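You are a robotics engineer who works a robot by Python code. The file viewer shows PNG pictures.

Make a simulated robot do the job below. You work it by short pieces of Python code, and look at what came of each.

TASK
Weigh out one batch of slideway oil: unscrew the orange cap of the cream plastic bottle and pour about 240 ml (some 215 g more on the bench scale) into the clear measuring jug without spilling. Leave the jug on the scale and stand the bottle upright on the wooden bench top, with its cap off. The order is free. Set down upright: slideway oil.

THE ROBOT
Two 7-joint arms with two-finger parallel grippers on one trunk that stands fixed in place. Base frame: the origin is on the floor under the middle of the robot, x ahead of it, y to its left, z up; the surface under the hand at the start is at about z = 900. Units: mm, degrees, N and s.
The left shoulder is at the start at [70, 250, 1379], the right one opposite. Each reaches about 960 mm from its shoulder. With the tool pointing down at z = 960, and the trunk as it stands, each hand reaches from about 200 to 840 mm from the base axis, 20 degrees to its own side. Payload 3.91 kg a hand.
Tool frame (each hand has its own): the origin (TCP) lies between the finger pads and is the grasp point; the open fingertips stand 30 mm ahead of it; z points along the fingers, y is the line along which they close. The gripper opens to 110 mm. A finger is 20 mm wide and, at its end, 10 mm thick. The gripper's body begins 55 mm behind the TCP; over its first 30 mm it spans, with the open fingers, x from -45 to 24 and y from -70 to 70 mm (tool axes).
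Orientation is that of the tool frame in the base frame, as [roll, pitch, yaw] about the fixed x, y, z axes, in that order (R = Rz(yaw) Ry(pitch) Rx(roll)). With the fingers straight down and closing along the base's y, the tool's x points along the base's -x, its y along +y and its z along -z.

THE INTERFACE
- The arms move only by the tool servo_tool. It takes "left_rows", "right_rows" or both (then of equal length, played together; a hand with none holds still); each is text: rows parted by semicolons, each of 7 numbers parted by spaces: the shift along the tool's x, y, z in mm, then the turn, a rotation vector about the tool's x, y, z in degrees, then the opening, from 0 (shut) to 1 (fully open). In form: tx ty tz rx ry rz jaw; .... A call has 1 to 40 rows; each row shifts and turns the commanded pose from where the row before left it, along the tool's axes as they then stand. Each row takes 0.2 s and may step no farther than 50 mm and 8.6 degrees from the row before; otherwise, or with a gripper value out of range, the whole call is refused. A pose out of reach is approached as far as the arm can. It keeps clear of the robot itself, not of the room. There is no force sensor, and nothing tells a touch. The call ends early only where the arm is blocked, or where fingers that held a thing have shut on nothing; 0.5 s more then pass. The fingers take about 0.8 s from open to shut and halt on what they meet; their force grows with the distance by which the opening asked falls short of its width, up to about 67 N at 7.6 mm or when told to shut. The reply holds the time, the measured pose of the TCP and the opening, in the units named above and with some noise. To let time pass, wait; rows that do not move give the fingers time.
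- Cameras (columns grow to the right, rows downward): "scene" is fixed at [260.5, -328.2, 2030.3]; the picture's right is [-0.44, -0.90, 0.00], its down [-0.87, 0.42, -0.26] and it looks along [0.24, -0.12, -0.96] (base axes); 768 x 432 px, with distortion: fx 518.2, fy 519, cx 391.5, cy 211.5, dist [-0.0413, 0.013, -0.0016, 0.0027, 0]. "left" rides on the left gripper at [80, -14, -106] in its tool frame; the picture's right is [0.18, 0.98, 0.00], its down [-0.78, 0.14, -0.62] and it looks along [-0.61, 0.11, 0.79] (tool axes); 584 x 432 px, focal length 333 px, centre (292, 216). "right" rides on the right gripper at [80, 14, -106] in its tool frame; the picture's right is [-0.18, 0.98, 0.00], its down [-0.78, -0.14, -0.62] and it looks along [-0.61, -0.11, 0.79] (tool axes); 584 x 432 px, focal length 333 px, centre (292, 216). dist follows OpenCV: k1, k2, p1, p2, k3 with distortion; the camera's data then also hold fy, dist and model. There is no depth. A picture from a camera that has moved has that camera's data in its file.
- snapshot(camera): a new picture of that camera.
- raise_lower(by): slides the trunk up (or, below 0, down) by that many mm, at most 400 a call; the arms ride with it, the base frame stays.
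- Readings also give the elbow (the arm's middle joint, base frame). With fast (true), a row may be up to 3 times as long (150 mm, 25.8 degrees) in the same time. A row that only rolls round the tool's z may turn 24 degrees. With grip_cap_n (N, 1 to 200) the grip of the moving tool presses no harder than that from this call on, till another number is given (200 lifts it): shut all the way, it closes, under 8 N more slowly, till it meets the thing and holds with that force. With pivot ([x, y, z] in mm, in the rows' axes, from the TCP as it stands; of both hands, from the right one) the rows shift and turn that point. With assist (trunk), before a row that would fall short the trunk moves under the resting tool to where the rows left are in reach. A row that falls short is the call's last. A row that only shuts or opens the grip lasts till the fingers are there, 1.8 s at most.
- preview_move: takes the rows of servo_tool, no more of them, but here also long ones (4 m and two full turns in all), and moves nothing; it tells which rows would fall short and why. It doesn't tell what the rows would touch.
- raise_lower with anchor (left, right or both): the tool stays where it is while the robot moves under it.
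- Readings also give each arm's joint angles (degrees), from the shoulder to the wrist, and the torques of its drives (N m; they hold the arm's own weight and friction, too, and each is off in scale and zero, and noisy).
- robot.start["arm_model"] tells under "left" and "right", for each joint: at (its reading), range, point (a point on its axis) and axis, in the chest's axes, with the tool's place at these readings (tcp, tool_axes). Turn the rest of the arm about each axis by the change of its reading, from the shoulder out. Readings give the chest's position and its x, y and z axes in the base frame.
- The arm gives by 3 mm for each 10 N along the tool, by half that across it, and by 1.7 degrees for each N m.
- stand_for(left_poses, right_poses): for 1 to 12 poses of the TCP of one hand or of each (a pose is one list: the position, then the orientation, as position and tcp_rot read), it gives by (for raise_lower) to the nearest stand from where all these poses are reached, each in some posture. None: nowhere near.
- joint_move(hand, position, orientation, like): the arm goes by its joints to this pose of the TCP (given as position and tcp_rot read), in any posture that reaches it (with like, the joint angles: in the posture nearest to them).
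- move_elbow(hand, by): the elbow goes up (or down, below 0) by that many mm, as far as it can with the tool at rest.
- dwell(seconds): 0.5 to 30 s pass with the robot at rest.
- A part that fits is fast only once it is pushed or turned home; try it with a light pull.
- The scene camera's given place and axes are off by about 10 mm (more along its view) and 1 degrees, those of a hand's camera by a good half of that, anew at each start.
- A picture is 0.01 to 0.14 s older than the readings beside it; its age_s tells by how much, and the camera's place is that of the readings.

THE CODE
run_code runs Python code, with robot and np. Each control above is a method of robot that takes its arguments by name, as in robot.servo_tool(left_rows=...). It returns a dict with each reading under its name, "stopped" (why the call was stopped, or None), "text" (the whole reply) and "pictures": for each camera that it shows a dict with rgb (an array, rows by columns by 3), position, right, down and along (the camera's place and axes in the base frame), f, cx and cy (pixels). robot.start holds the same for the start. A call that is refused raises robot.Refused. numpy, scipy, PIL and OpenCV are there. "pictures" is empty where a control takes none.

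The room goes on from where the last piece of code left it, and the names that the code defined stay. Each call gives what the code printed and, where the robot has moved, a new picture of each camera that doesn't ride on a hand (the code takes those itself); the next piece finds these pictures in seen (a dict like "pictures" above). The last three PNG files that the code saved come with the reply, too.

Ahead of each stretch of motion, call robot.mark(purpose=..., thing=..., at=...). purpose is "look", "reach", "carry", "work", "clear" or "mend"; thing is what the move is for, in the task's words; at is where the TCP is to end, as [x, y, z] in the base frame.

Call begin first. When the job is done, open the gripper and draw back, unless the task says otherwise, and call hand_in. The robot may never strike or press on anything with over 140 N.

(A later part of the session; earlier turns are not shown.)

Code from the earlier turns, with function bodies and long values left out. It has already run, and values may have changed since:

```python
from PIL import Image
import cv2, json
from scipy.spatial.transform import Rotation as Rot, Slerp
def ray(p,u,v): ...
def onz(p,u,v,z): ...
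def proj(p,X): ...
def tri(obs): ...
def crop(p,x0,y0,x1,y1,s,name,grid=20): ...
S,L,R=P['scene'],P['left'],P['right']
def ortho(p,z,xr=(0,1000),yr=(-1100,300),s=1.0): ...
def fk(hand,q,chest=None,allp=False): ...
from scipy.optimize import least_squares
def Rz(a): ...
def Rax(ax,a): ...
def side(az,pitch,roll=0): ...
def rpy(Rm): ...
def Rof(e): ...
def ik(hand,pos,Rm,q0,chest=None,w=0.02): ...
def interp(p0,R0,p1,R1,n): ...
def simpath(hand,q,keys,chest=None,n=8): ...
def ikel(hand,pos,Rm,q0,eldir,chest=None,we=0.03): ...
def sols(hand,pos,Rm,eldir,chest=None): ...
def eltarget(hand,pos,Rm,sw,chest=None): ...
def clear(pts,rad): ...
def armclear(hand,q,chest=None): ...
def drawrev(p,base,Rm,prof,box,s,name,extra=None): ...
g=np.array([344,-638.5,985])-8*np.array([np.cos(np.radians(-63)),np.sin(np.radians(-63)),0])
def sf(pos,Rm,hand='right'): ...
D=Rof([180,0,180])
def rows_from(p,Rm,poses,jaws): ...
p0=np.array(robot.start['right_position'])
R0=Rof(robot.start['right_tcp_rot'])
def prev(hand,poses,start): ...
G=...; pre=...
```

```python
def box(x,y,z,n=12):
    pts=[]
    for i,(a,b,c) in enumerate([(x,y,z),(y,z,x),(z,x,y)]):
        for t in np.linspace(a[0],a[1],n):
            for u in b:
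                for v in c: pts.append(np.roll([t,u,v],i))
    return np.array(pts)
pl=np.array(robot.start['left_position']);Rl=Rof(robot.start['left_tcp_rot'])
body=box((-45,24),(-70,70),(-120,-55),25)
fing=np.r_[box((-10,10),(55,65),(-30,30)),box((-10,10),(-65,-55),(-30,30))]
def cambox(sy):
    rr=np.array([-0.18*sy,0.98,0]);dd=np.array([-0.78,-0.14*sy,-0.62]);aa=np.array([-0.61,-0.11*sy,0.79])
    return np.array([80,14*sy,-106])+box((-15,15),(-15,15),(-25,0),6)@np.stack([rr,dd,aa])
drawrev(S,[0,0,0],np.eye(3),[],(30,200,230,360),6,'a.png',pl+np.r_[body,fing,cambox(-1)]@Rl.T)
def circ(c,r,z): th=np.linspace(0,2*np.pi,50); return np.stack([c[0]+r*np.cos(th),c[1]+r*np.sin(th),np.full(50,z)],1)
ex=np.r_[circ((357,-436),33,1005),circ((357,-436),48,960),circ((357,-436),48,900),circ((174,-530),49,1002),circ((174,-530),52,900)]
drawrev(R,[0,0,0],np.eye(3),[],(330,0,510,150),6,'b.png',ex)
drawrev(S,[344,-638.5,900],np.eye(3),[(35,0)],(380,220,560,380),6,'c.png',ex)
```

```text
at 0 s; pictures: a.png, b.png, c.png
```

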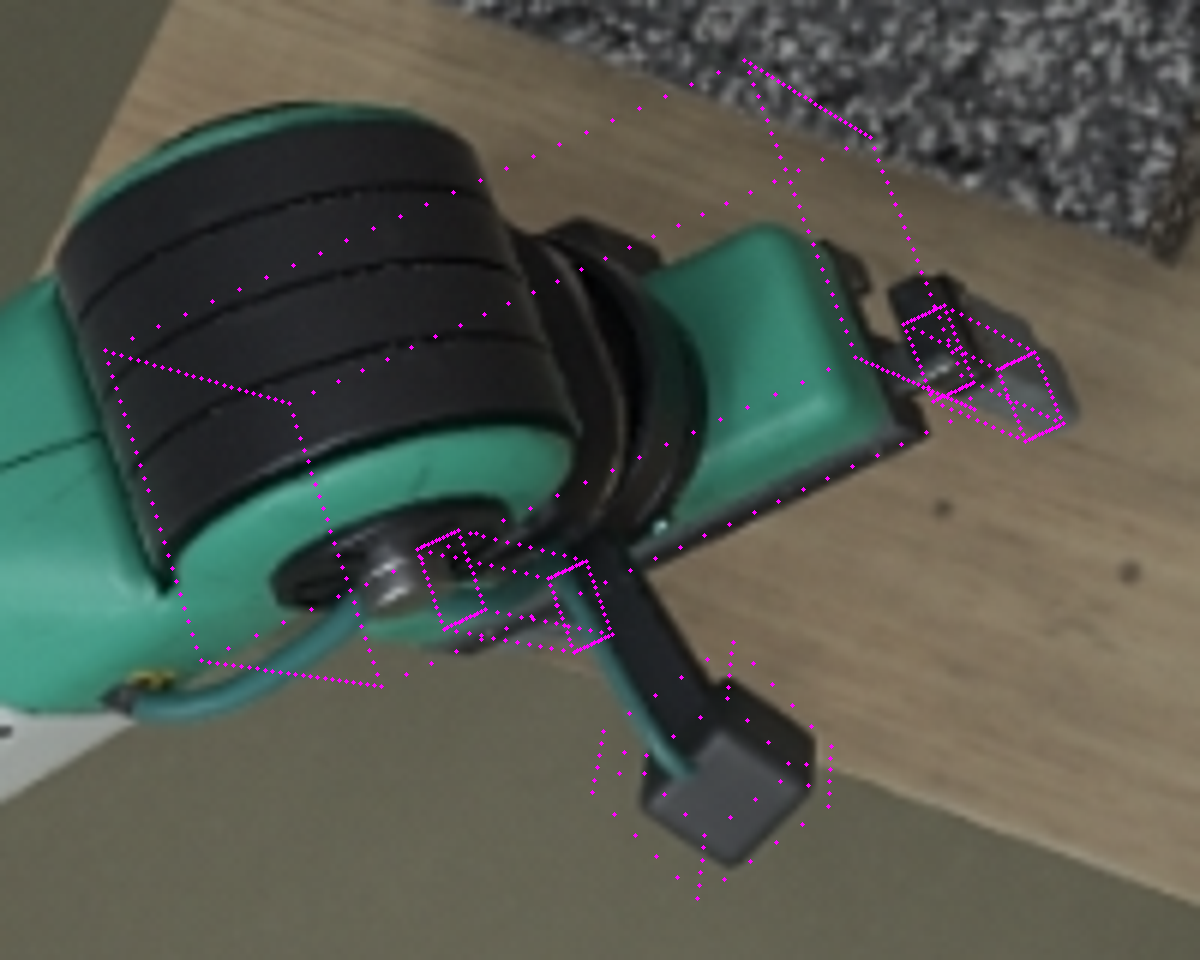

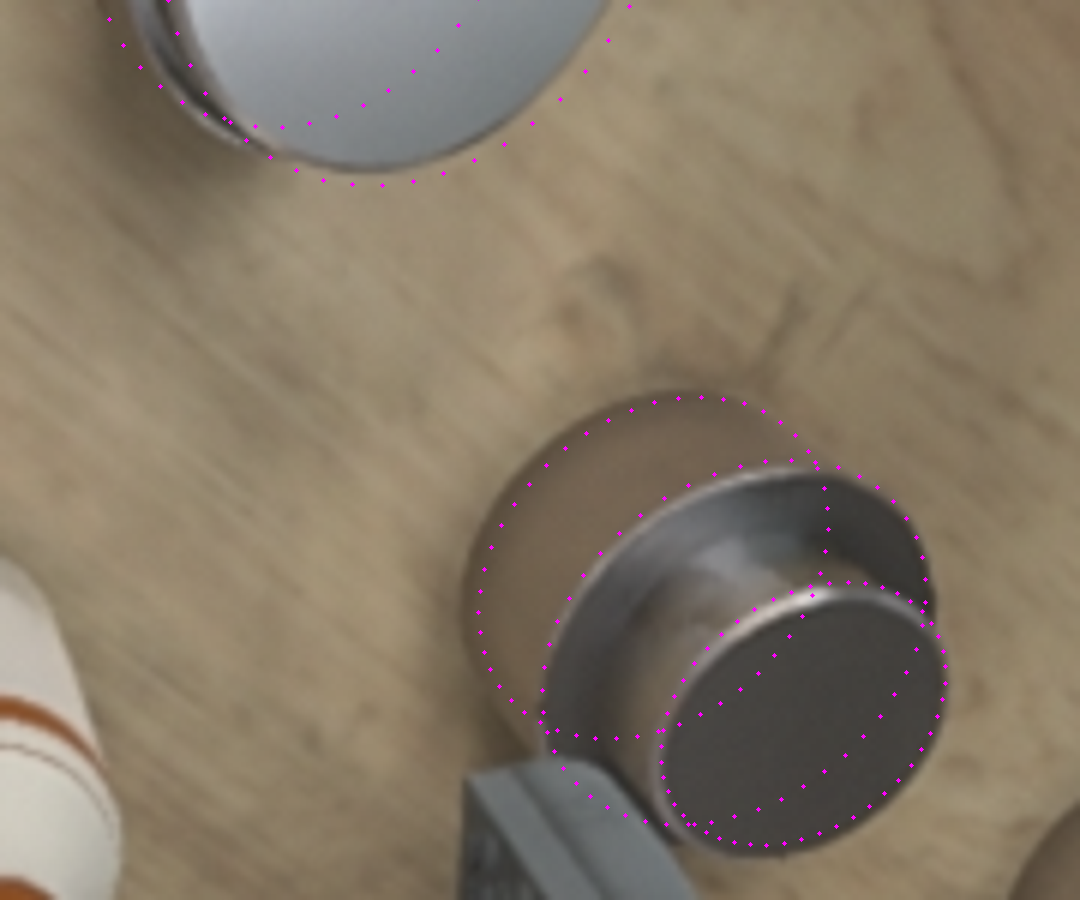

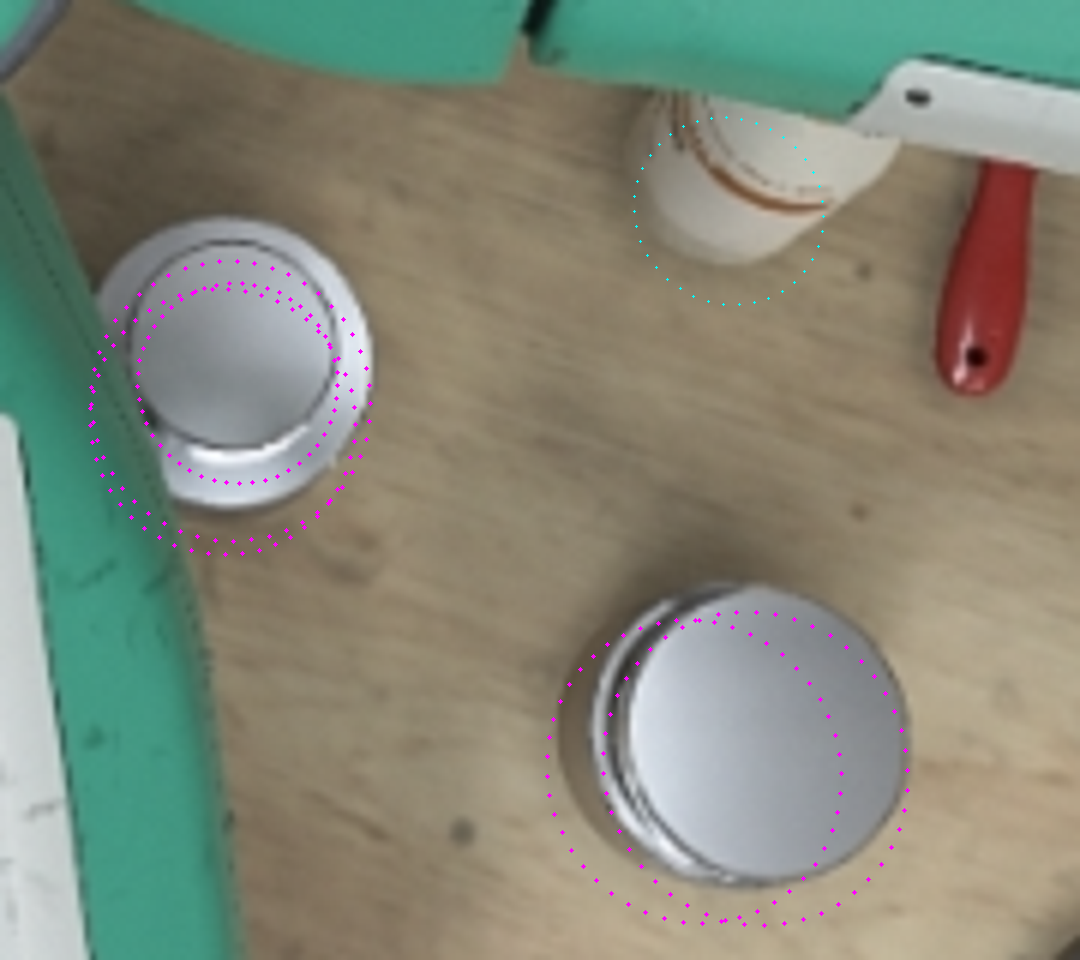

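```python
OB=[(358,-437,49,965),(358,-437,34,1006),(493,-260,50,1008),(172,-531,49,1005)]
q0=np.array(robot.start['right_joint angles'])
for pos,az,pt in [([330,-600,1170],-66,15),([320,-595,1165],-72,20),([330,-600,1170],-76,10),([310,-590,1160],-70,10)]:
    for sw in [20,35,50]:
        Rm=side(az,pt); q1,e=ikel('right',np.array(pos,float),Rm,np.array([-25,20,20,115,150,55,70.]),eltarget('right',pos,Rm,sw))
        print(pos,az,pt,sw,q1,'%.1f'%e,fk('right',q1,None,True)[2][3])
pos=[320,-595,1165];Rm=side(-72,15)
q1,e=ikel('right',np.array(pos,float),Rm,np.array([-25,20,20,115,150,55,70.]),eltarget('right',pos,Rm,20))
print(q1)
for t in np.linspace(0,1,13):
    qq=q0+(q1-q0)*t
    p,Rt,pts=fk('right',qq,None,True)
    X=p+np.r_[body,fing,cambox(1)]@Rt.T; hi=X[X[:,2]>1400]
    print('%.2f'%t,p,'el',pts[3],'wr',pts[5],'clr %.0f'%armclear('right',qq),'x-y above 1400:',(hi[:,0]-hi[:,1]).max().round() if len(hi) else None)
```

```text
[330, -600, 1170] -66 15 20 [-16.    9.5  36.3 139.7 153.6  70.   36.7] 0.0 [ -22.1 -328.   997. ]
[330, -600, 1170] -66 15 35 [-23.9  20.7  31.9 139.7 153.6  76.4  50.2] 0.0 [ -63.6 -401.8 1033.1]
[330, -600, 1170] -66 15 50 [-31.5  32.4  28.8 139.7 155.   82.8  63.5] 0.0 [ -88.  -472.9 1086.1]
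[320, -595, 1165] -72 20 20 [-14.4  11.3  34.2 140.3 151.1  80.8  38.9] 0.0 [ -10.2 -340.   996.9]
[320, -595, 1165] -72 20 35 [-21.9  22.8  30.  140.3 153.5  87.6  51.8] 0.0 [ -49.3 -414.8 1033.9]
[320, -595, 1165] -72 20 50 [-29.3  34.8  27.1 140.3 157.5  93.6  65.1] 0.0 [ -72.  -485.9 1088. ]
[330, -600, 1170] -76 10 20 [-14.8  11.1  29.6 136.5 136.6  74.5  47.2] 0.0 [ -11.9 -336.9  996.5]
[330, -600, 1170] -76 10 35 [-21.1  23.   24.7 136.5 139.   84.2  58. ] 0.0 [ -43.8 -414.4 1031.8]
[330, -600, 1170] -76 10 50 [-27.1  35.4  20.8 136.5 143.1  93.2  69.1] 0.0 [ -59.  -487.6 1083.4]
[310, -590, 1160] -70 10 20 [-20.1   5.9  33.5 139.8 142.2  65.2  44.7] 0.0 [ -50.1 -302.4 1000.5]
[310, -590, 1160] -70 10 35 [-27.2  17.5  28.5 139.8 141.8  74.1  56.8] 0.0 [ -86.9 -379.8 1034.1]
[310, -590, 1160] -70 10 50 [-33.9  29.6  24.7 139.8 143.3  83.   68.6] 0.0 [-105.5 -455.4 1083.2]
[-16.2   9.7  33.1 139.5 145.9  74.7  41.9]
0.00 [ 203.4 -659.9 1368.9] el [ 416.6 -357.5 1549.4] wr [ 202.7 -659.8 1558.9] clr 490 x-y above 1400: 978.0
0.08 [ 199.4 -670.3 1359.4] el [ 443.  -355.4 1481.7] wr [ 220.7 -644.5 1546.5] clr 422 x-y above 1400: 983.0
0.17 [ 196.6 -680.4 1354.6] el [ 456.3 -353.3 1410.1] wr [ 239.7 -627.9 1532.1] clr 350 x-y above 1400: 988.0
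0.25 [ 197.3 -689.3 1353.3] el [ 455.9 -351.  1337.1] wr [ 259.3 -610.1 1514.5] clr 278 x-y above 1400: 996.0
0.33 [ 202.7 -696.1 1353.8] el [ 441.9 -348.8 1265.4] wr [ 278.5 -591.2 1492.9] clr 208 x-y above 1400: 1005.0
0.42 [ 213.9 -700.  1353.7] el [ 414.5 -346.4 1197.4] wr [ 296.  -571.3 1466.9] clr 146 x-y above 1400: 1015.0
0.50 [ 230.7 -700.3 1350.3] el [ 374.8 -344.  1135.7] wr [ 310.4 -550.7 1436.3] clr 88 x-y above 1400: 1015.0
0.58 [ 251.8 -696.1 1340.9] el [ 324.1 -341.6 1082.4] wr [ 320.  -529.5 1401.6] clr 47 x-y above 1400: 998.0
0.67 [ 274.9 -687.  1323.3] el [ 264.1 -339.1 1039.5] wr [ 323.7 -507.9 1363.9] clr 51 x-y above 1400: 961.0
0.75 [ 296.8 -672.4 1296.2] el [ 197.  -336.5 1008.6] wr [ 320.2 -486.  1324.4] clr 81 x-y above 1400: 843.0
0.83 [ 314.1 -652.2 1259.7] el [ 125.1 -333.9  990.9] wr [ 309. -464. 1285.] clr 75 x-y above 1400: None
0.92 [ 322.8 -626.3 1215.1] el [  51.  -331.3  987. ] wr [ 289.9 -442.1 1247.6] clr 82 x-y above 1400: None
1.00 [ 320. -595. 1165.] el [ -22.6 -328.6  997.2] wr [ 263.3 -420.5 1214.1] clr 98 x-y above 1400: None
at 0 s; pictures: none, as the robot has not moved
```

```python
pos=[320,-595,1165];Rm=side(-70,15)
q1,e=ikel('right',np.array(pos,float),Rm,q1,eltarget('right',pos,Rm,28)); print(q1,e)
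robot.mark(purpose='reach',thing='cream plastic bottle',at=[340,-629,988])
r=robot.joint_move(hand='right',position=pos,orientation=[float(v) for v in rpy(Rm)],like=[float(v) for v in q1])
print(r['text']); last=r
def snap(c,name=None,s=2):
    p=robot.snapshot(camera=c)['pictures'][c]
    if s: Image.fromarray(p['rgb']).resize((p['rgb'].shape[1]*s,p['rgb'].shape[0]*s),Image.LANCZOS).save(name or c+'.png')
    return p
S1=snap('scene');R1=snap('right')
```

```text
[-20.8  15.1  31.7 140.  148.5  76.7  47.2] 0.0003547324428308381
clock: 7.0
left_position: [497.4, -67.0, 1297.9]
left_tcp_rot: [179.9, -0.1, -179.9]
left_opening: 110.1
left_joint angles: [92.3, 9.0, -76.1, 97.3, -85.8, 103.9, -90.9]
left_joint torques: [23.9, -0.23, 9.31, -0.72, 0.27, 0.17, 0.17]
left_elbow: [466.2, 294.8, 1400.4]
right_position: [320.5, -595.1, 1164.3]
right_tcp_rot: [179.8, -75.0, -69.5]
right_opening: 110.2
right_joint angles: [-37.9, 42.5, 25.0, 140.4, 154.5, 92.6, 76.6]
right_joint torques: [-0.22, 11.18, 5.5, 6.28, -0.91, -0.28, -0.03]
right_elbow: [-91.0, -525.8, 1141.9]
trunk travel left (down, up): [-814.0, 126.0]
chest position: [3.1, -2.4, 1379.8]
chest axes: [[1.0, 0.0, -0.0024], [0.0, 1.0, 0.0016], [0.0024, -0.0016, 1.0]]
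at 7 s; pictures: scene, scene.png, right.png
```

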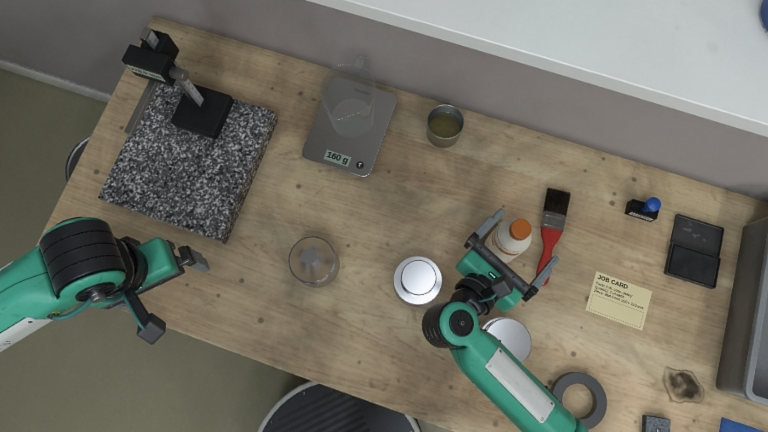

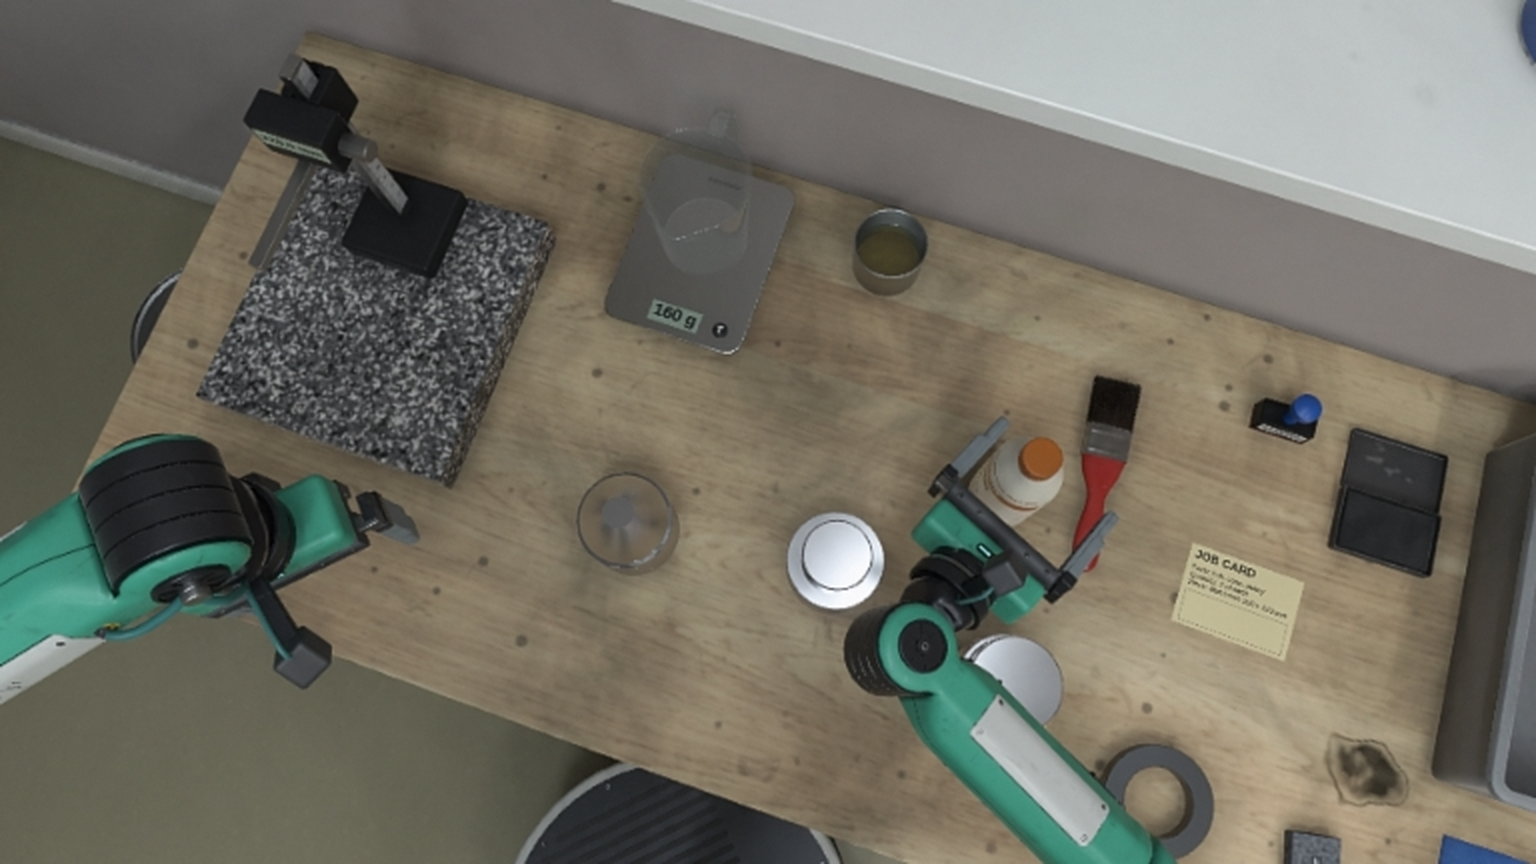

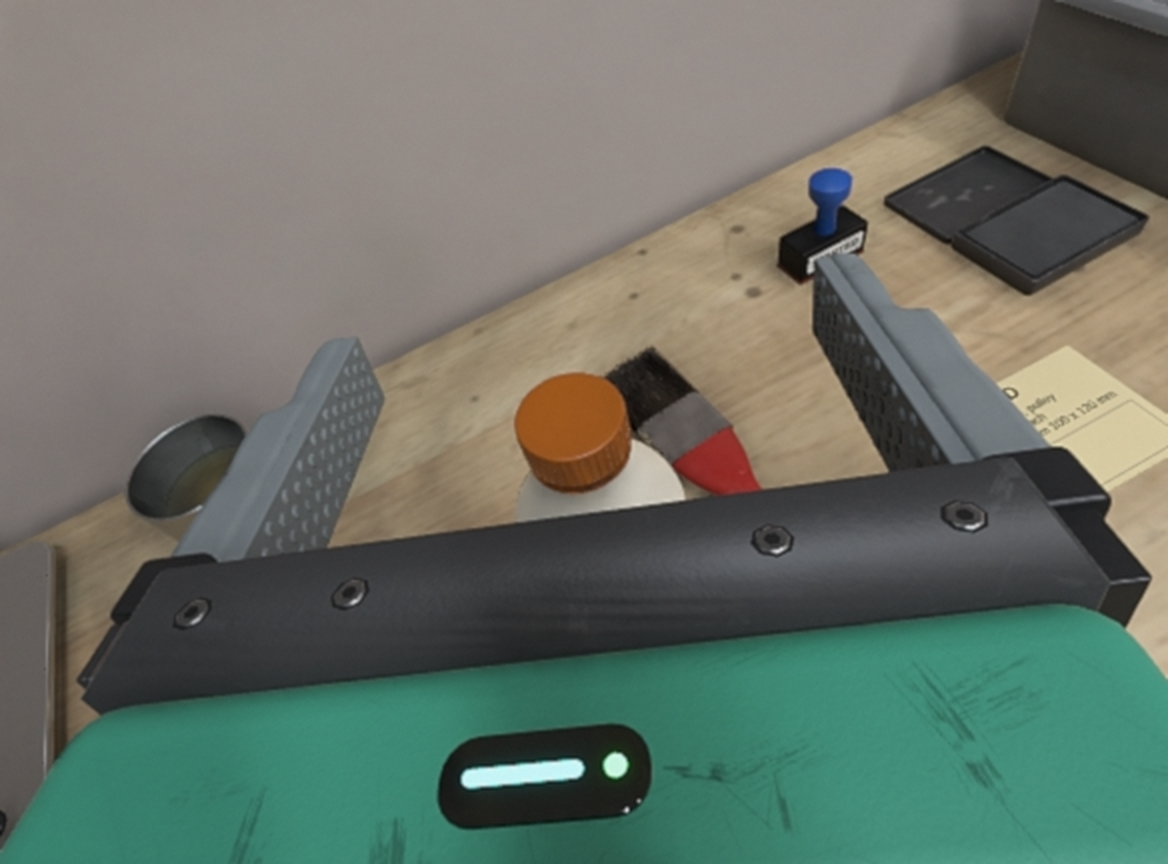

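```python
def refine(p,U,V,r=4):
    u,v=U/2-.25,V/2-.25
    gr=cv2.GaussianBlur(p['rgb'].astype(np.float32).mean(2),(0,0),0.7)
    iu,iv=int(round(u)),int(round(v)); w=gr[iv-r:iv+r+1,iu-r:iu+r+1]
    bg=np.median(np.r_[w[0],w[-1],w[:,0],w[:,-1]]); d=bg-w; d=np.maximum(d-0.5*d[r-1:r+2,r-1:r+2].max(),0)
    yy,xx=np.mgrid[-r:r+1,-r:r+1]; uu,vv=iu+(d*xx).sum()/d.sum(),iv+(d*yy).sum()/d.sum()
    return (uu,vv) if np.hypot(uu-u,vv-v)<1.5 else (u,v)
def h2(U,V): return (U/2-.25,V/2-.25)
for p,c in [(S,'scene'),(S1,'scene'),(R,'right'),(R1,'right'),(L,'left')]: p['cam']=c
knots={'A':[(R,327,248),(R1,753,292),(S1,1225,406)],'B':[(R,322,269),(R1,736,277),(S1,1227,386)],'C':[(R,265,288),(R1,737,229),(S1,1268,358)],
'D':[(R,373,345),(R1,633,296),(S1,1170,342)],'E':[(R,526,392),(R1,474,399),(S1,1037,318)],'F':[(L,267,264),(S1,597,372)],'G':[(L,542,123),(S1,483,561)],'H':[(L,626,129),(S1,436,591)],'I':[(L,686,539),(S1,193,344)],'J':[(R,960,317),(S1,696,491)]}
knots={k:[(p,)+refine(p,U,V) for p,U,V in v] for k,v in knots.items()}
free={'T':[(L,)+h2(45,211),(R,)+h2(850,460),(S1,)+h2(720,329)],'cap':[(R,329.3,165),(R1,)+h2(571,414),(S1,)+h2(1043,457)],'step':[(R,463,119.5),(S1,418.3,276.8)],'cone':[(R,563.5,179.3),(S1,)+h2(618,512)]}
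pr1=np.array(last['right_position']);Rr1=Rof(last['right_tcp_rot'])
crop(R1,140,150,220,230,10,'a.png',10);crop(R1,380,110,460,190,10,'b.png',10);crop(S1,460,195,570,305,8,'c.png',10)
for x in [10,-10]:
    for y in [-55,55]: print(x,y,proj(R1,pr1+Rr1@[x,y,30]),proj(S1,pr1+Rr1@[x,y,30]),proj(L,pl+Rl@[x,y,30])*2)
```

```text
10 -55 [[172.2 176.4]] [[504.8 214.4]] [[337.7 263.9]]
10 55 [[410.1 137.7]] [[554.2 257.7]] [[812.7 341.6]]
-10 -55 [[187.7 209.7]] [[500.6 219.3]] [[341.7 342.1]]
-10 55 [[408.6 176.6]] [[549.  261.9]] [[782.5 408.8]]
at 7 s; pictures: a.png, b.png, c.png
```

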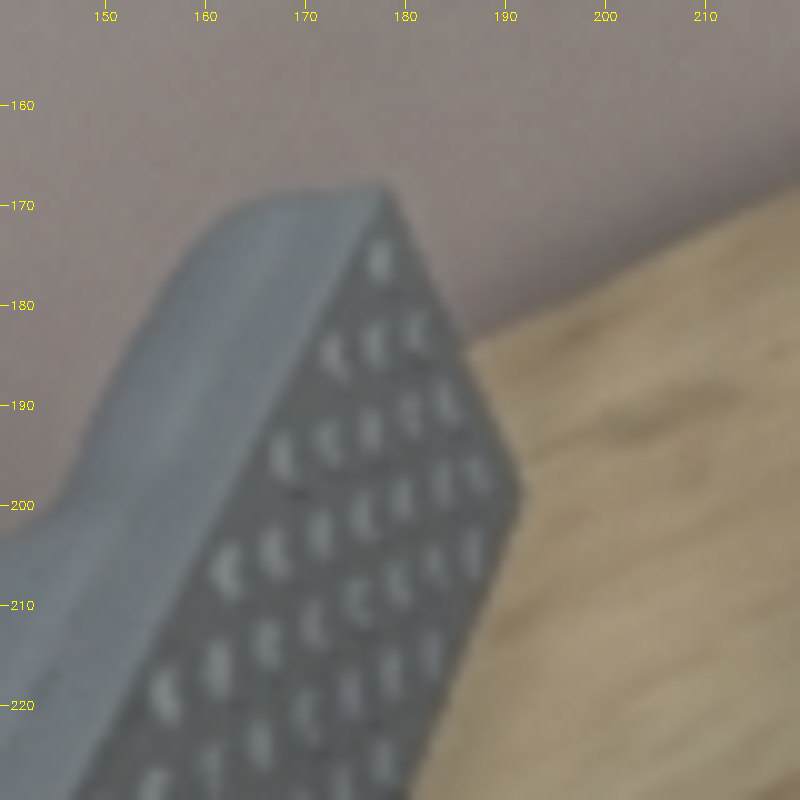

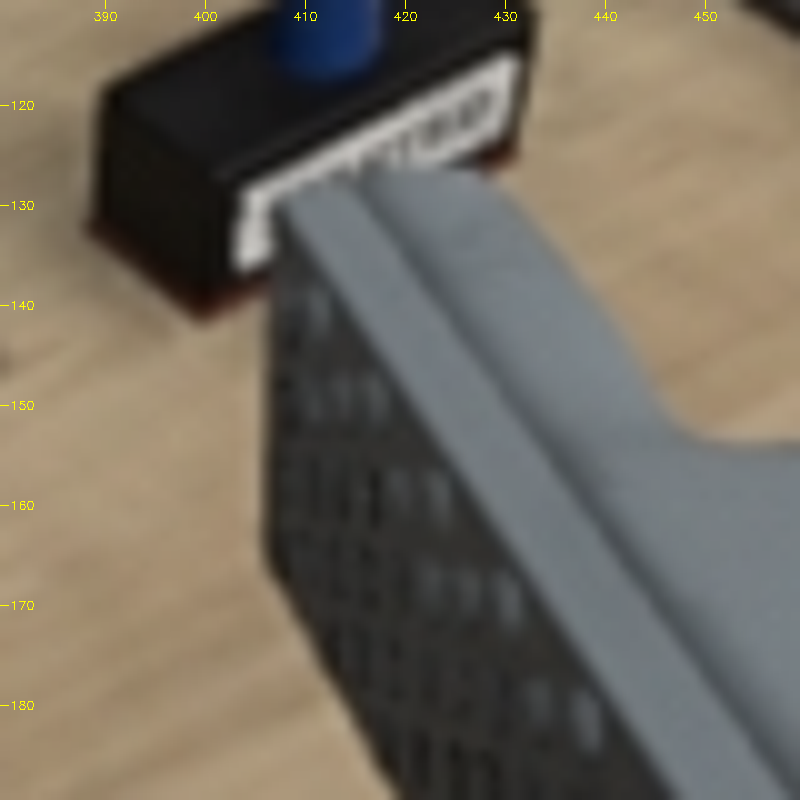

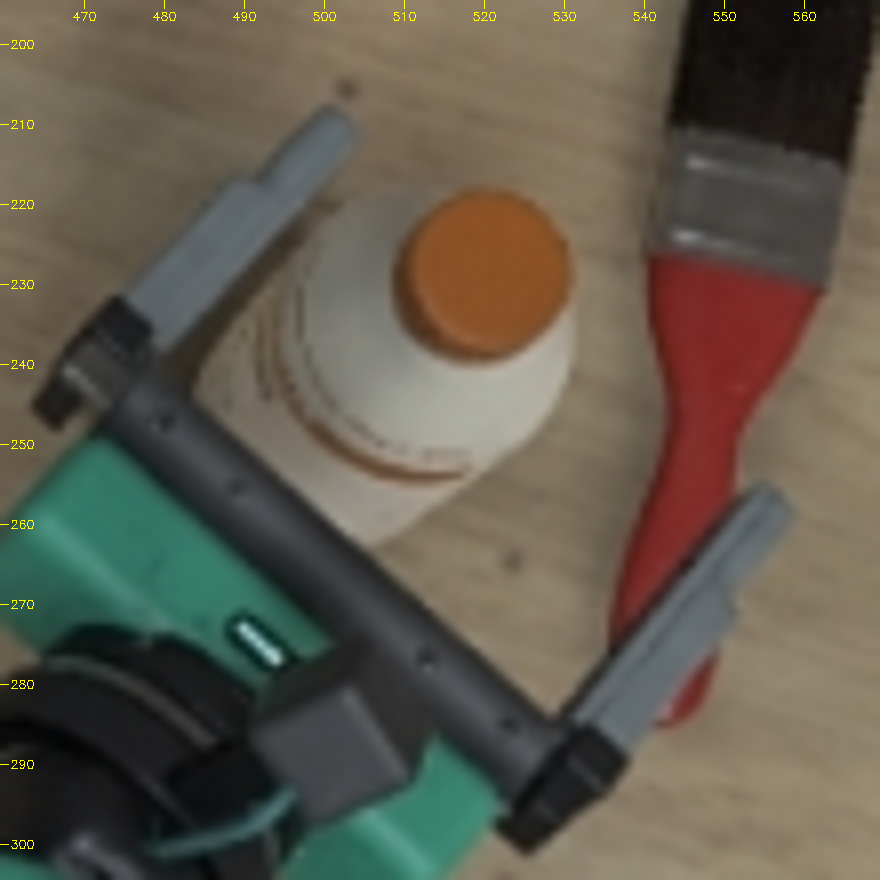

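```python
CAMS=['scene','left','right']
CAL={c:np.zeros(6) for c in CAMS}
def cor(p,cal=None):
    c=(CAL if cal is None else cal)[p['cam']]
    A=np.stack([p['right'],p['down'],p['along']],1)
    A2=A@cv2.Rodrigues(np.radians(c[3:]))[0]
    q=dict(p); q['position']=p['position']+A@c[:3]; q['right'],q['down'],q['along']=A2.T
    q['cx']=p['cx']-.5;q['cy']=p['cy']-.5
    return q
fixed=[(R1,178.3,167.8,pr1+Rr1@[10,-55,30],1.2),(R1,192.2,199,pr1+Rr1@[-10,-55,30],1.2),(R1,407,129,pr1+Rr1@[10,55,30],1.2),(R1,405.7,165,pr1+Rr1@[-10,55,30],1.2),
(L,)+h2(340,265)+(pl+Rl@[10,-55,30],1.2),(L,)+h2(342,341)+(pl+Rl@[-10,-55,30],1.2),(L,)+h2(840,347)+(pl+Rl@[10,55,30],1.2),(L,)+h2(808,414)+(pl+Rl@[-10,55,30],1.2),
(S1,505.5,211,pr1+Rr1@[10,-55,30],1),(S1,554.7,254,pr1+Rr1@[10,55,30],1),(S1,210,269,pl+Rl@[10,-63,30],1.5)]
def bundle():
    global CAL,ZB,PT
    kk=list(knots);ff=list(free)
    x0=np.r_[np.zeros(18),900,np.concatenate([onz(*knots[k][0],900)[:2] for k in kk]),np.concatenate([tri(free[k])[0] for k in ff])]
    def un(x):
        cal={c:x[6*i:6*i+6] for i,c in enumerate(CAMS)}
        pts={k:np.r_[x[19+2*i:21+2*i],x[18]] for i,k in enumerate(kk)}; o=19+2*len(kk)
        pts.update({k:x[o+3*i:o+3*i+3] for i,k in enumerate(ff)}); return cal,pts
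    def f(x):
        cal,pts=un(x); res=[]
        for k,obs in list(knots.items())+list(free.items()):
            for p,u,v in obs: res+=list((proj(cor(p,cal),pts[k])[0]-[u,v])/0.6)
        for p,u,v,X,s in fixed: res+=list((proj(cor(p,cal),X)[0]-[u,v])/s)
        return np.r_[res,x[:6]/[7,7,12,.7,.7,.7],x[6:12]/[4,4,6,.4,.4,.4],x[12:18]/[4,4,6,.4,.4,.4],(x[18]-900)/15]
    s=least_squares(f,x0); CAL,PT=un(s.x); ZB=s.x[18]
    C=np.linalg.inv(s.jac.T@s.jac)
    print('rms',np.sqrt((s.fun**2).mean()),'max',np.abs(s.fun).max(),'ZB',ZB,'+-',np.sqrt(C[18,18]))
    for c in CAMS: print(c,np.round(CAL[c],2).tolist())
    for k in ff: print(k,PT[k])
bundle()
bx,by,bz=PT['cap']
prof=[(35.5,3),(35.5,133),(18,bz-ZB-18),(18,bz-ZB)]
drawrev(cor(R),[bx,by,ZB],np.eye(3),prof,(260,60,400,200),6,'a.png')
drawrev(cor(R1),[bx,by,ZB],np.eye(3),prof,(230,160,370,300),6,'b.png')
drawrev(cor(S1),[bx,by,ZB],np.eye(3),prof,(460,195,570,305),7,'c.png')
```

```text
rms 0.9449573904857709 max 4.714633182897217 ZB 895.0278079534709 +- 2.5978540864468314
scene [-4.72, 0.84, -7.75, -0.15, 0.09, 0.36]
left [-3.03, -2.01, 8.03, -0.05, -0.13, -0.17]
right [-1.09, 4.67, -5.94, -0.23, 0.02, 0.36]
T [ 664.1 -441.7  914.3]
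cap [ 351.1 -638.9 1098.3]
step [ 363.7 -434.2 1010.1]
cone [ 499.8 -257.1 1012.9]
at 7 s; pictures: a.png, b.png, c.png
```

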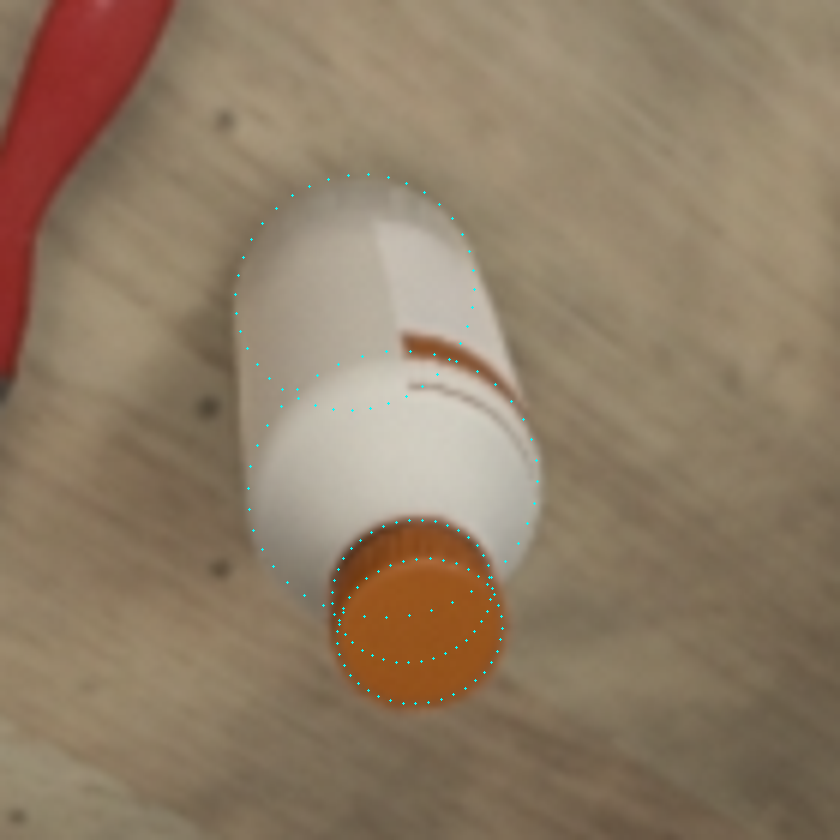

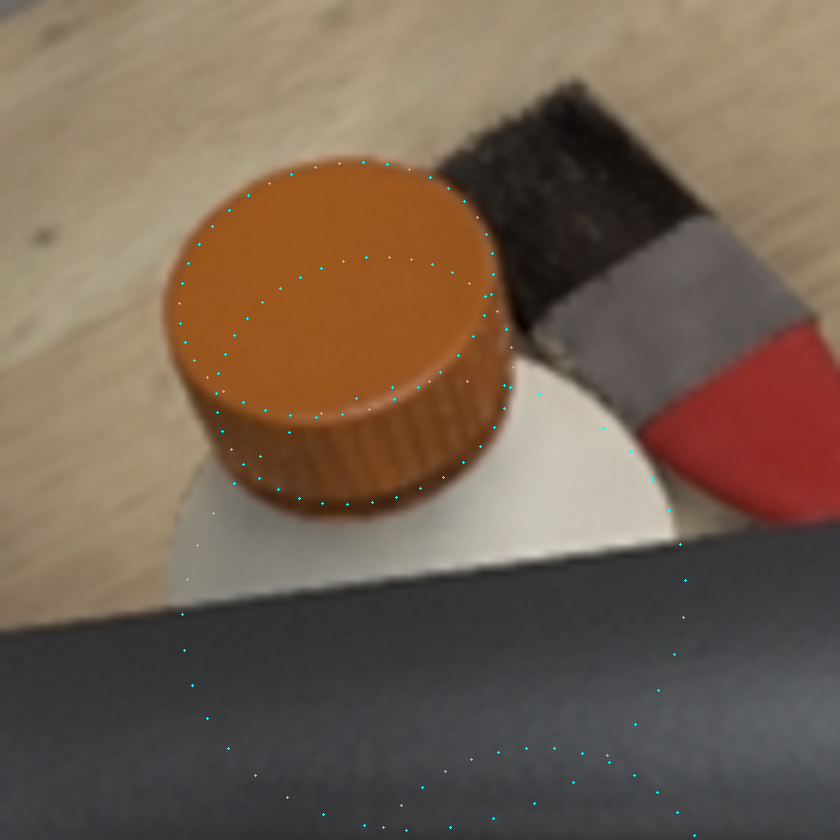

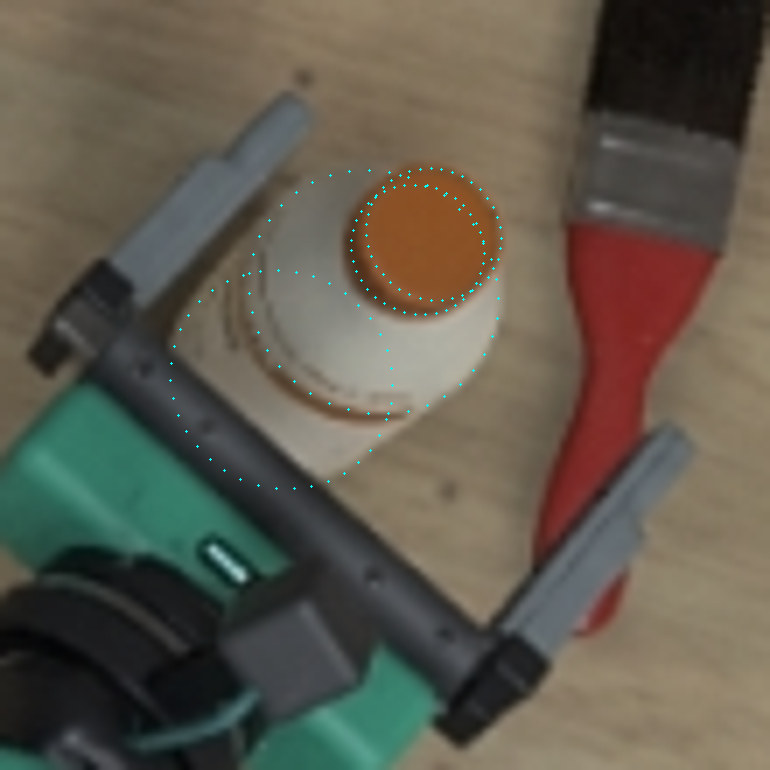

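```python
from scipy.interpolate import CubicSpline, PchipInterpolator
from scipy.spatial.transform import RotationSpline
OB=[(363,-435,49,968),(363,-435,34,1011),(499,-257,50,1013),(177,-530,49,1008)]
def state(h,r=None):
    r=r or last; return np.array(r[h+'_position'],float),Rof(r[h+'_tcp_rot'])
def smooth(keys,vmax=40,wmax=7.5,ramp=2.5):
    P_=np.array([k[0] for k in keys],float); Rs=Rot.from_matrix([k[1] for k in keys])
    d=[max(np.linalg.norm(P_[i+1]-P_[i])/vmax,np.degrees((Rs[i].inv()*Rs[i+1]).magnitude())/wmax,1e-3) for i in range(len(keys)-1)]
    T=np.r_[0,np.cumsum(d)]; ps=PchipInterpolator(T,P_); sl=Slerp(T,Rs)
    tt=np.linspace(0,T[-1],600); pp=ps(tt); rr=sl(tt)
    c=np.r_[0,np.cumsum(np.maximum(np.linalg.norm(np.diff(pp,axis=0),axis=1)/vmax,np.degrees((rr[:-1].inv()*rr[1:]).magnitude())/wmax))]
    n=1
    while True:
        i=np.arange(n)+1; v=np.minimum(1,np.minimum(i,n+1-i)/ramp)
        if v.sum()>=c[-1]: break
        n+=1
    ts=np.clip(np.interp(np.cumsum(v)/v.sum()*c[-1],c,tt),0,T[-1])
    return [(ps(t),sl(t).as_matrix()) for t in ts]
CMD={'left':state('left'),'right':(np.array(pos,float),side(-70,15))}
JAW={'left':1.0,'right':1.0}
def show(r):
    print('t',r['clock'],'stopped',r['stopped'])
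    for h in ['left','right']: print(h,r[h+'_position'],r[h+'_tcp_rot'],'open',r[h+'_opening'],'q',r[h+'_joint angles'],'el',r[h+'_elbow'],'\n    tq',r[h+'_joint torques'])
def go(left=None,right=None,lj=None,rj=None,quiet=False,**kw):
    global last
    n=max(len(x) for x in (left,right) if x is not None); a={}; end={}
    for h,ps,j in (('left',left,lj),('right',right,rj)):
        if ps is None: continue
        ps=list(ps)+[ps[-1]]*(n-len(ps))
        j=[JAW[h]]*n if j is None else ([j]*n if np.isscalar(j) else list(j)+[j[-1]]*(n-len(j)))
        a[h+'_rows']=';'.join(rows_from(*CMD[h],ps,j)); end[h]=(ps[-1],j[-1])
    r=robot.servo_tool(**a,**kw); last=r
    for h,(e,j) in end.items(): CMD[h]=(np.array(e[0],float),e[1]); JAW[h]=j
    if r['stopped']: print(r['text'])
    if not quiet: show(r)
    for h in end:
        p,Rm=state(h); dp=p-CMD[h][0]; dr=np.degrees(Rot.from_matrix(Rm@CMD[h][1].T).as_rotvec())
        if not quiet or np.linalg.norm(dp)>3: print(h,'dev',dp,dr)
    return r
B=np.array([351.3,-638.7]); AZ=-66; PIT=22
G=side(AZ,PIT); hd=Rz(AZ)[:,0]; g=np.r_[B,990]-8*hd
path=smooth([CMD['right'],(g-48*hd+[0,0,65],side(-67,20)),(g,G)],vmax=32)
grip=np.r_[box((-24,24),(-70,70),(-110,-55),25),box((-45,24),(-30,30),(-110,-55),25),fing]
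q=np.array(last['right_joint angles'])
for p,Rm in path:
    X=p+grip@Rm.T; q,e=ik('right',p,Rm,q)
    rb=np.interp(X[:,2],[895,1030,1075,1099,1100],[36,36,19,19,-500])
    print(p,'grip %.0f'%clear(X,0),'wrist %.0f'%clear(p+np.outer(np.linspace(-190,-110,8),Rm[:,2]),45),'arm %.0f'%armclear('right',q),'bottle %.0f'%(np.hypot(*(X[:,:2]-B).T)-rb).min())
pt=PIT
chain=[(g,G),(g+[0,0,60],G),([450,-570,1125],side(-55,pt)),([560,-280,1130],side(-20,pt)),([640,-520,1100],side(-45,pt)),([690,-550,1080],side(-45,pt,-30)),([715,-555,1090],side(-45,pt,-60)),([715,-555,1110],side(-45,pt,-100)),([690,-550,1080],side(-45,pt,-30)),([500,-580,1040],side(-55,pt)),(g,G)]
print(prev('right',path+chain,CMD['right']))
```

```text
[ 320.1 -593.  1153.1] grip 125 wrist 138 arm 118 bottle 547
[ 321.  -590.1 1129. ] grip 103 wrist 117 arm 107 bottle 550
[ 323.3 -588.1 1098.9] grip 79 wrist 92 arm 90 bottle 35
[ 326.7 -587.6 1068.8] grip 56 wrist 67 arm 72 bottle 32
[ 331.4 -590.6 1039.3] grip 36 wrist 45 arm 52 bottle 23
[ 338.4 -606.5 1014.6] grip 22 wrist 34 arm 31 bottle 18
[ 344.7 -622.8  997.9] grip 15 wrist 30 arm 17 bottle 19
[ 348.  -631.4  990. ] grip 19 wrist 29 arm 10 bottle 15
every row is in reach
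at 7 s; pictures: scene
```

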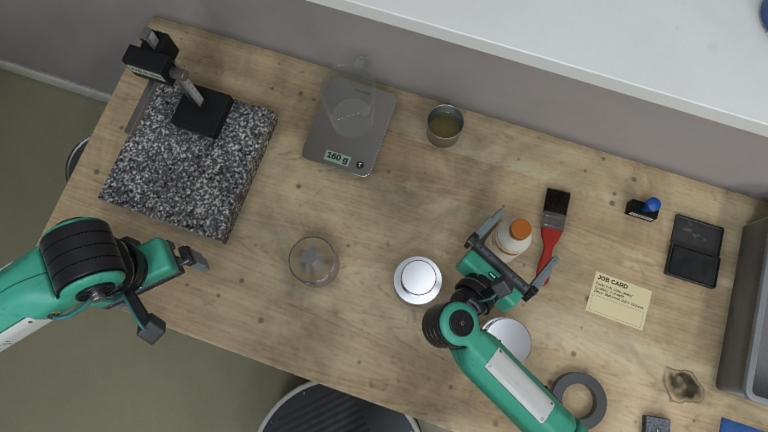

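```python
robot.mark(purpose='reach',thing='cream plastic bottle',at=[float(v) for v in g])
last=robot.raise_lower(by=110,anchor='both'); print(last['text'])
print(state('right')[0]-CMD['right'][0],np.degrees(Rot.from_matrix(state('right')[1]@CMD['right'][1].T).as_rotvec()))
print(prev('right',path+chain,CMD['right']))
q=np.array(last['right_joint angles']); ch=last['chest position']
for p,Rm in path:
    q,e=ik('right',p,Rm,q,ch); print(q,'arm %.0f'%armclear('right',q,ch))
```

```text
clock: 9.3
left_position: [496.7, -66.7, 1296.5]
left_tcp_rot: [179.9, -0.1, -179.9]
left_opening: 110.1
left_joint angles: [84.0, 10.4, -83.3, 99.7, -95.0, 96.5, -91.2]
left_joint torques: [23.95, -0.75, 9.63, 1.4, 0.38, 0.21, 0.19]
left_elbow: [464.4, 305.0, 1449.8]
right_position: [320.8, -595.1, 1163.9]
right_tcp_rot: [179.8, -75.1, -69.5]
right_opening: 110.2
right_joint angles: [-38.0, 37.6, 13.1, 128.5, 142.3, 83.8, 88.2]
right_joint torques: [-0.88, 10.57, 5.37, 7.71, -0.81, -0.08, -0.05]
right_elbow: [-109.8, -501.9, 1229.2]
trunk travel left (down, up): [-924.0, 16.0]
chest position: [2.9, -1.2, 1487.1]
chest axes: [[1.0, 0.0, -0.0025], [0.0, 1.0, 0.0015], [0.0025, -0.0015, 1.0]]
[ 0.8 -0.1 -1.1] [-0.1  0.   0.3]
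every row is in reach
[-37.   37.3  12.  126.8 142.4  83.2  88.7] arm 150
[-36.5  36.5  10.  124.2 141.3  81.3  90.5] arm 132
[-35.6  35.6   7.7 120.6 140.4  78.7  92.7] arm 109
[-34.5  34.8   5.7 116.7 139.9  76.   94.8] arm 85
[-32.9  34.3   4.  112.2 139.4  73.1  96.8] arm 62
[-31.   34.6   3.4 106.9 139.7  69.5  98.7] arm 40
[-29.4  35.2   3.2 102.7 140.3  66.6 100. ] arm 28
[-28.6  35.5   3.1 100.5 140.6  65.1 100.6] arm 22
at 9 s; pictures: scene
```

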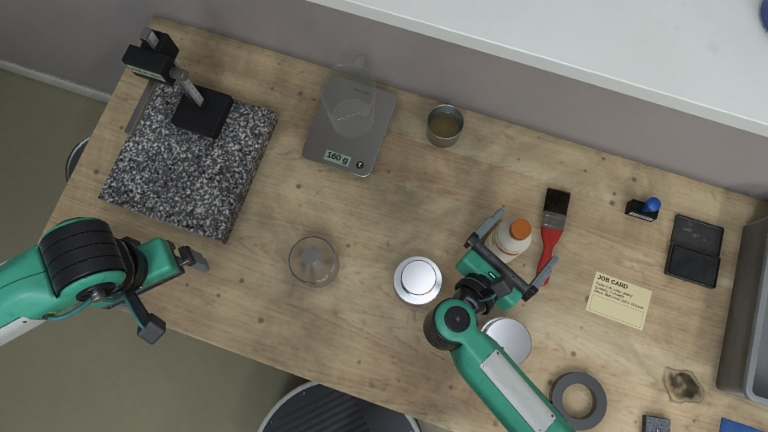

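```python
CMD={'left':state('left'),'right':state('right')}
path=smooth([CMD['right'],(g-45*hd+[0,0,68],side(-67,20)),(g,G)],vmax=28)
go(right=path)
def snap(c,name=None,s=2):
    p=robot.snapshot(camera=c)['pictures'][c]; p['cam']=c
    if s: Image.fromarray(p['rgb']).resize((p['rgb'].shape[1]*s,p['rgb'].shape[0]*s),Image.LANCZOS).save(name or c+'.png')
    return p
S2=snap('scene',s=0);R2=snap('right',s=0)
prof=[(35.5,3),(35.5,70),(35.5,135),(19,184),(19,203)]
drawrev(cor(R2),np.r_[B,ZB],np.eye(3),prof,(0,0,584,432),2,'a.png')
drawrev(cor(S2),np.r_[B,ZB],np.eye(3),prof,(380,190,580,390),5,'b.png')
```

```text
t 12.3 stopped None
left [497.4, -66.9, 1297.5] [179.9, -0.1, -179.9] open 110.1 q [84.0, 10.3, -83.3, 99.6, -95.0, 96.5, -91.3] el [463.1, 301.5, 1451.2] 
    tq [23.5, -1.39, 9.23, 0.79, 0.27, 0.18, 0.17]
right [347.8, -630.5, 992.0] [-179.9, -67.9, -66.5] open 110.2 q [-29.3, 34.9, 3.6, 101.4, 140.1, 65.4, 100.6] el [-73.8, -478.5, 1194.2] 
    tq [0.73, 12.28, 5.22, 7.22, -0.74, 0.14, 0.0]
right dev [-0.2  0.9  2. ] [ 0.1  0.  -0.4]
at 12 s; pictures: scene, a.png, b.png
```

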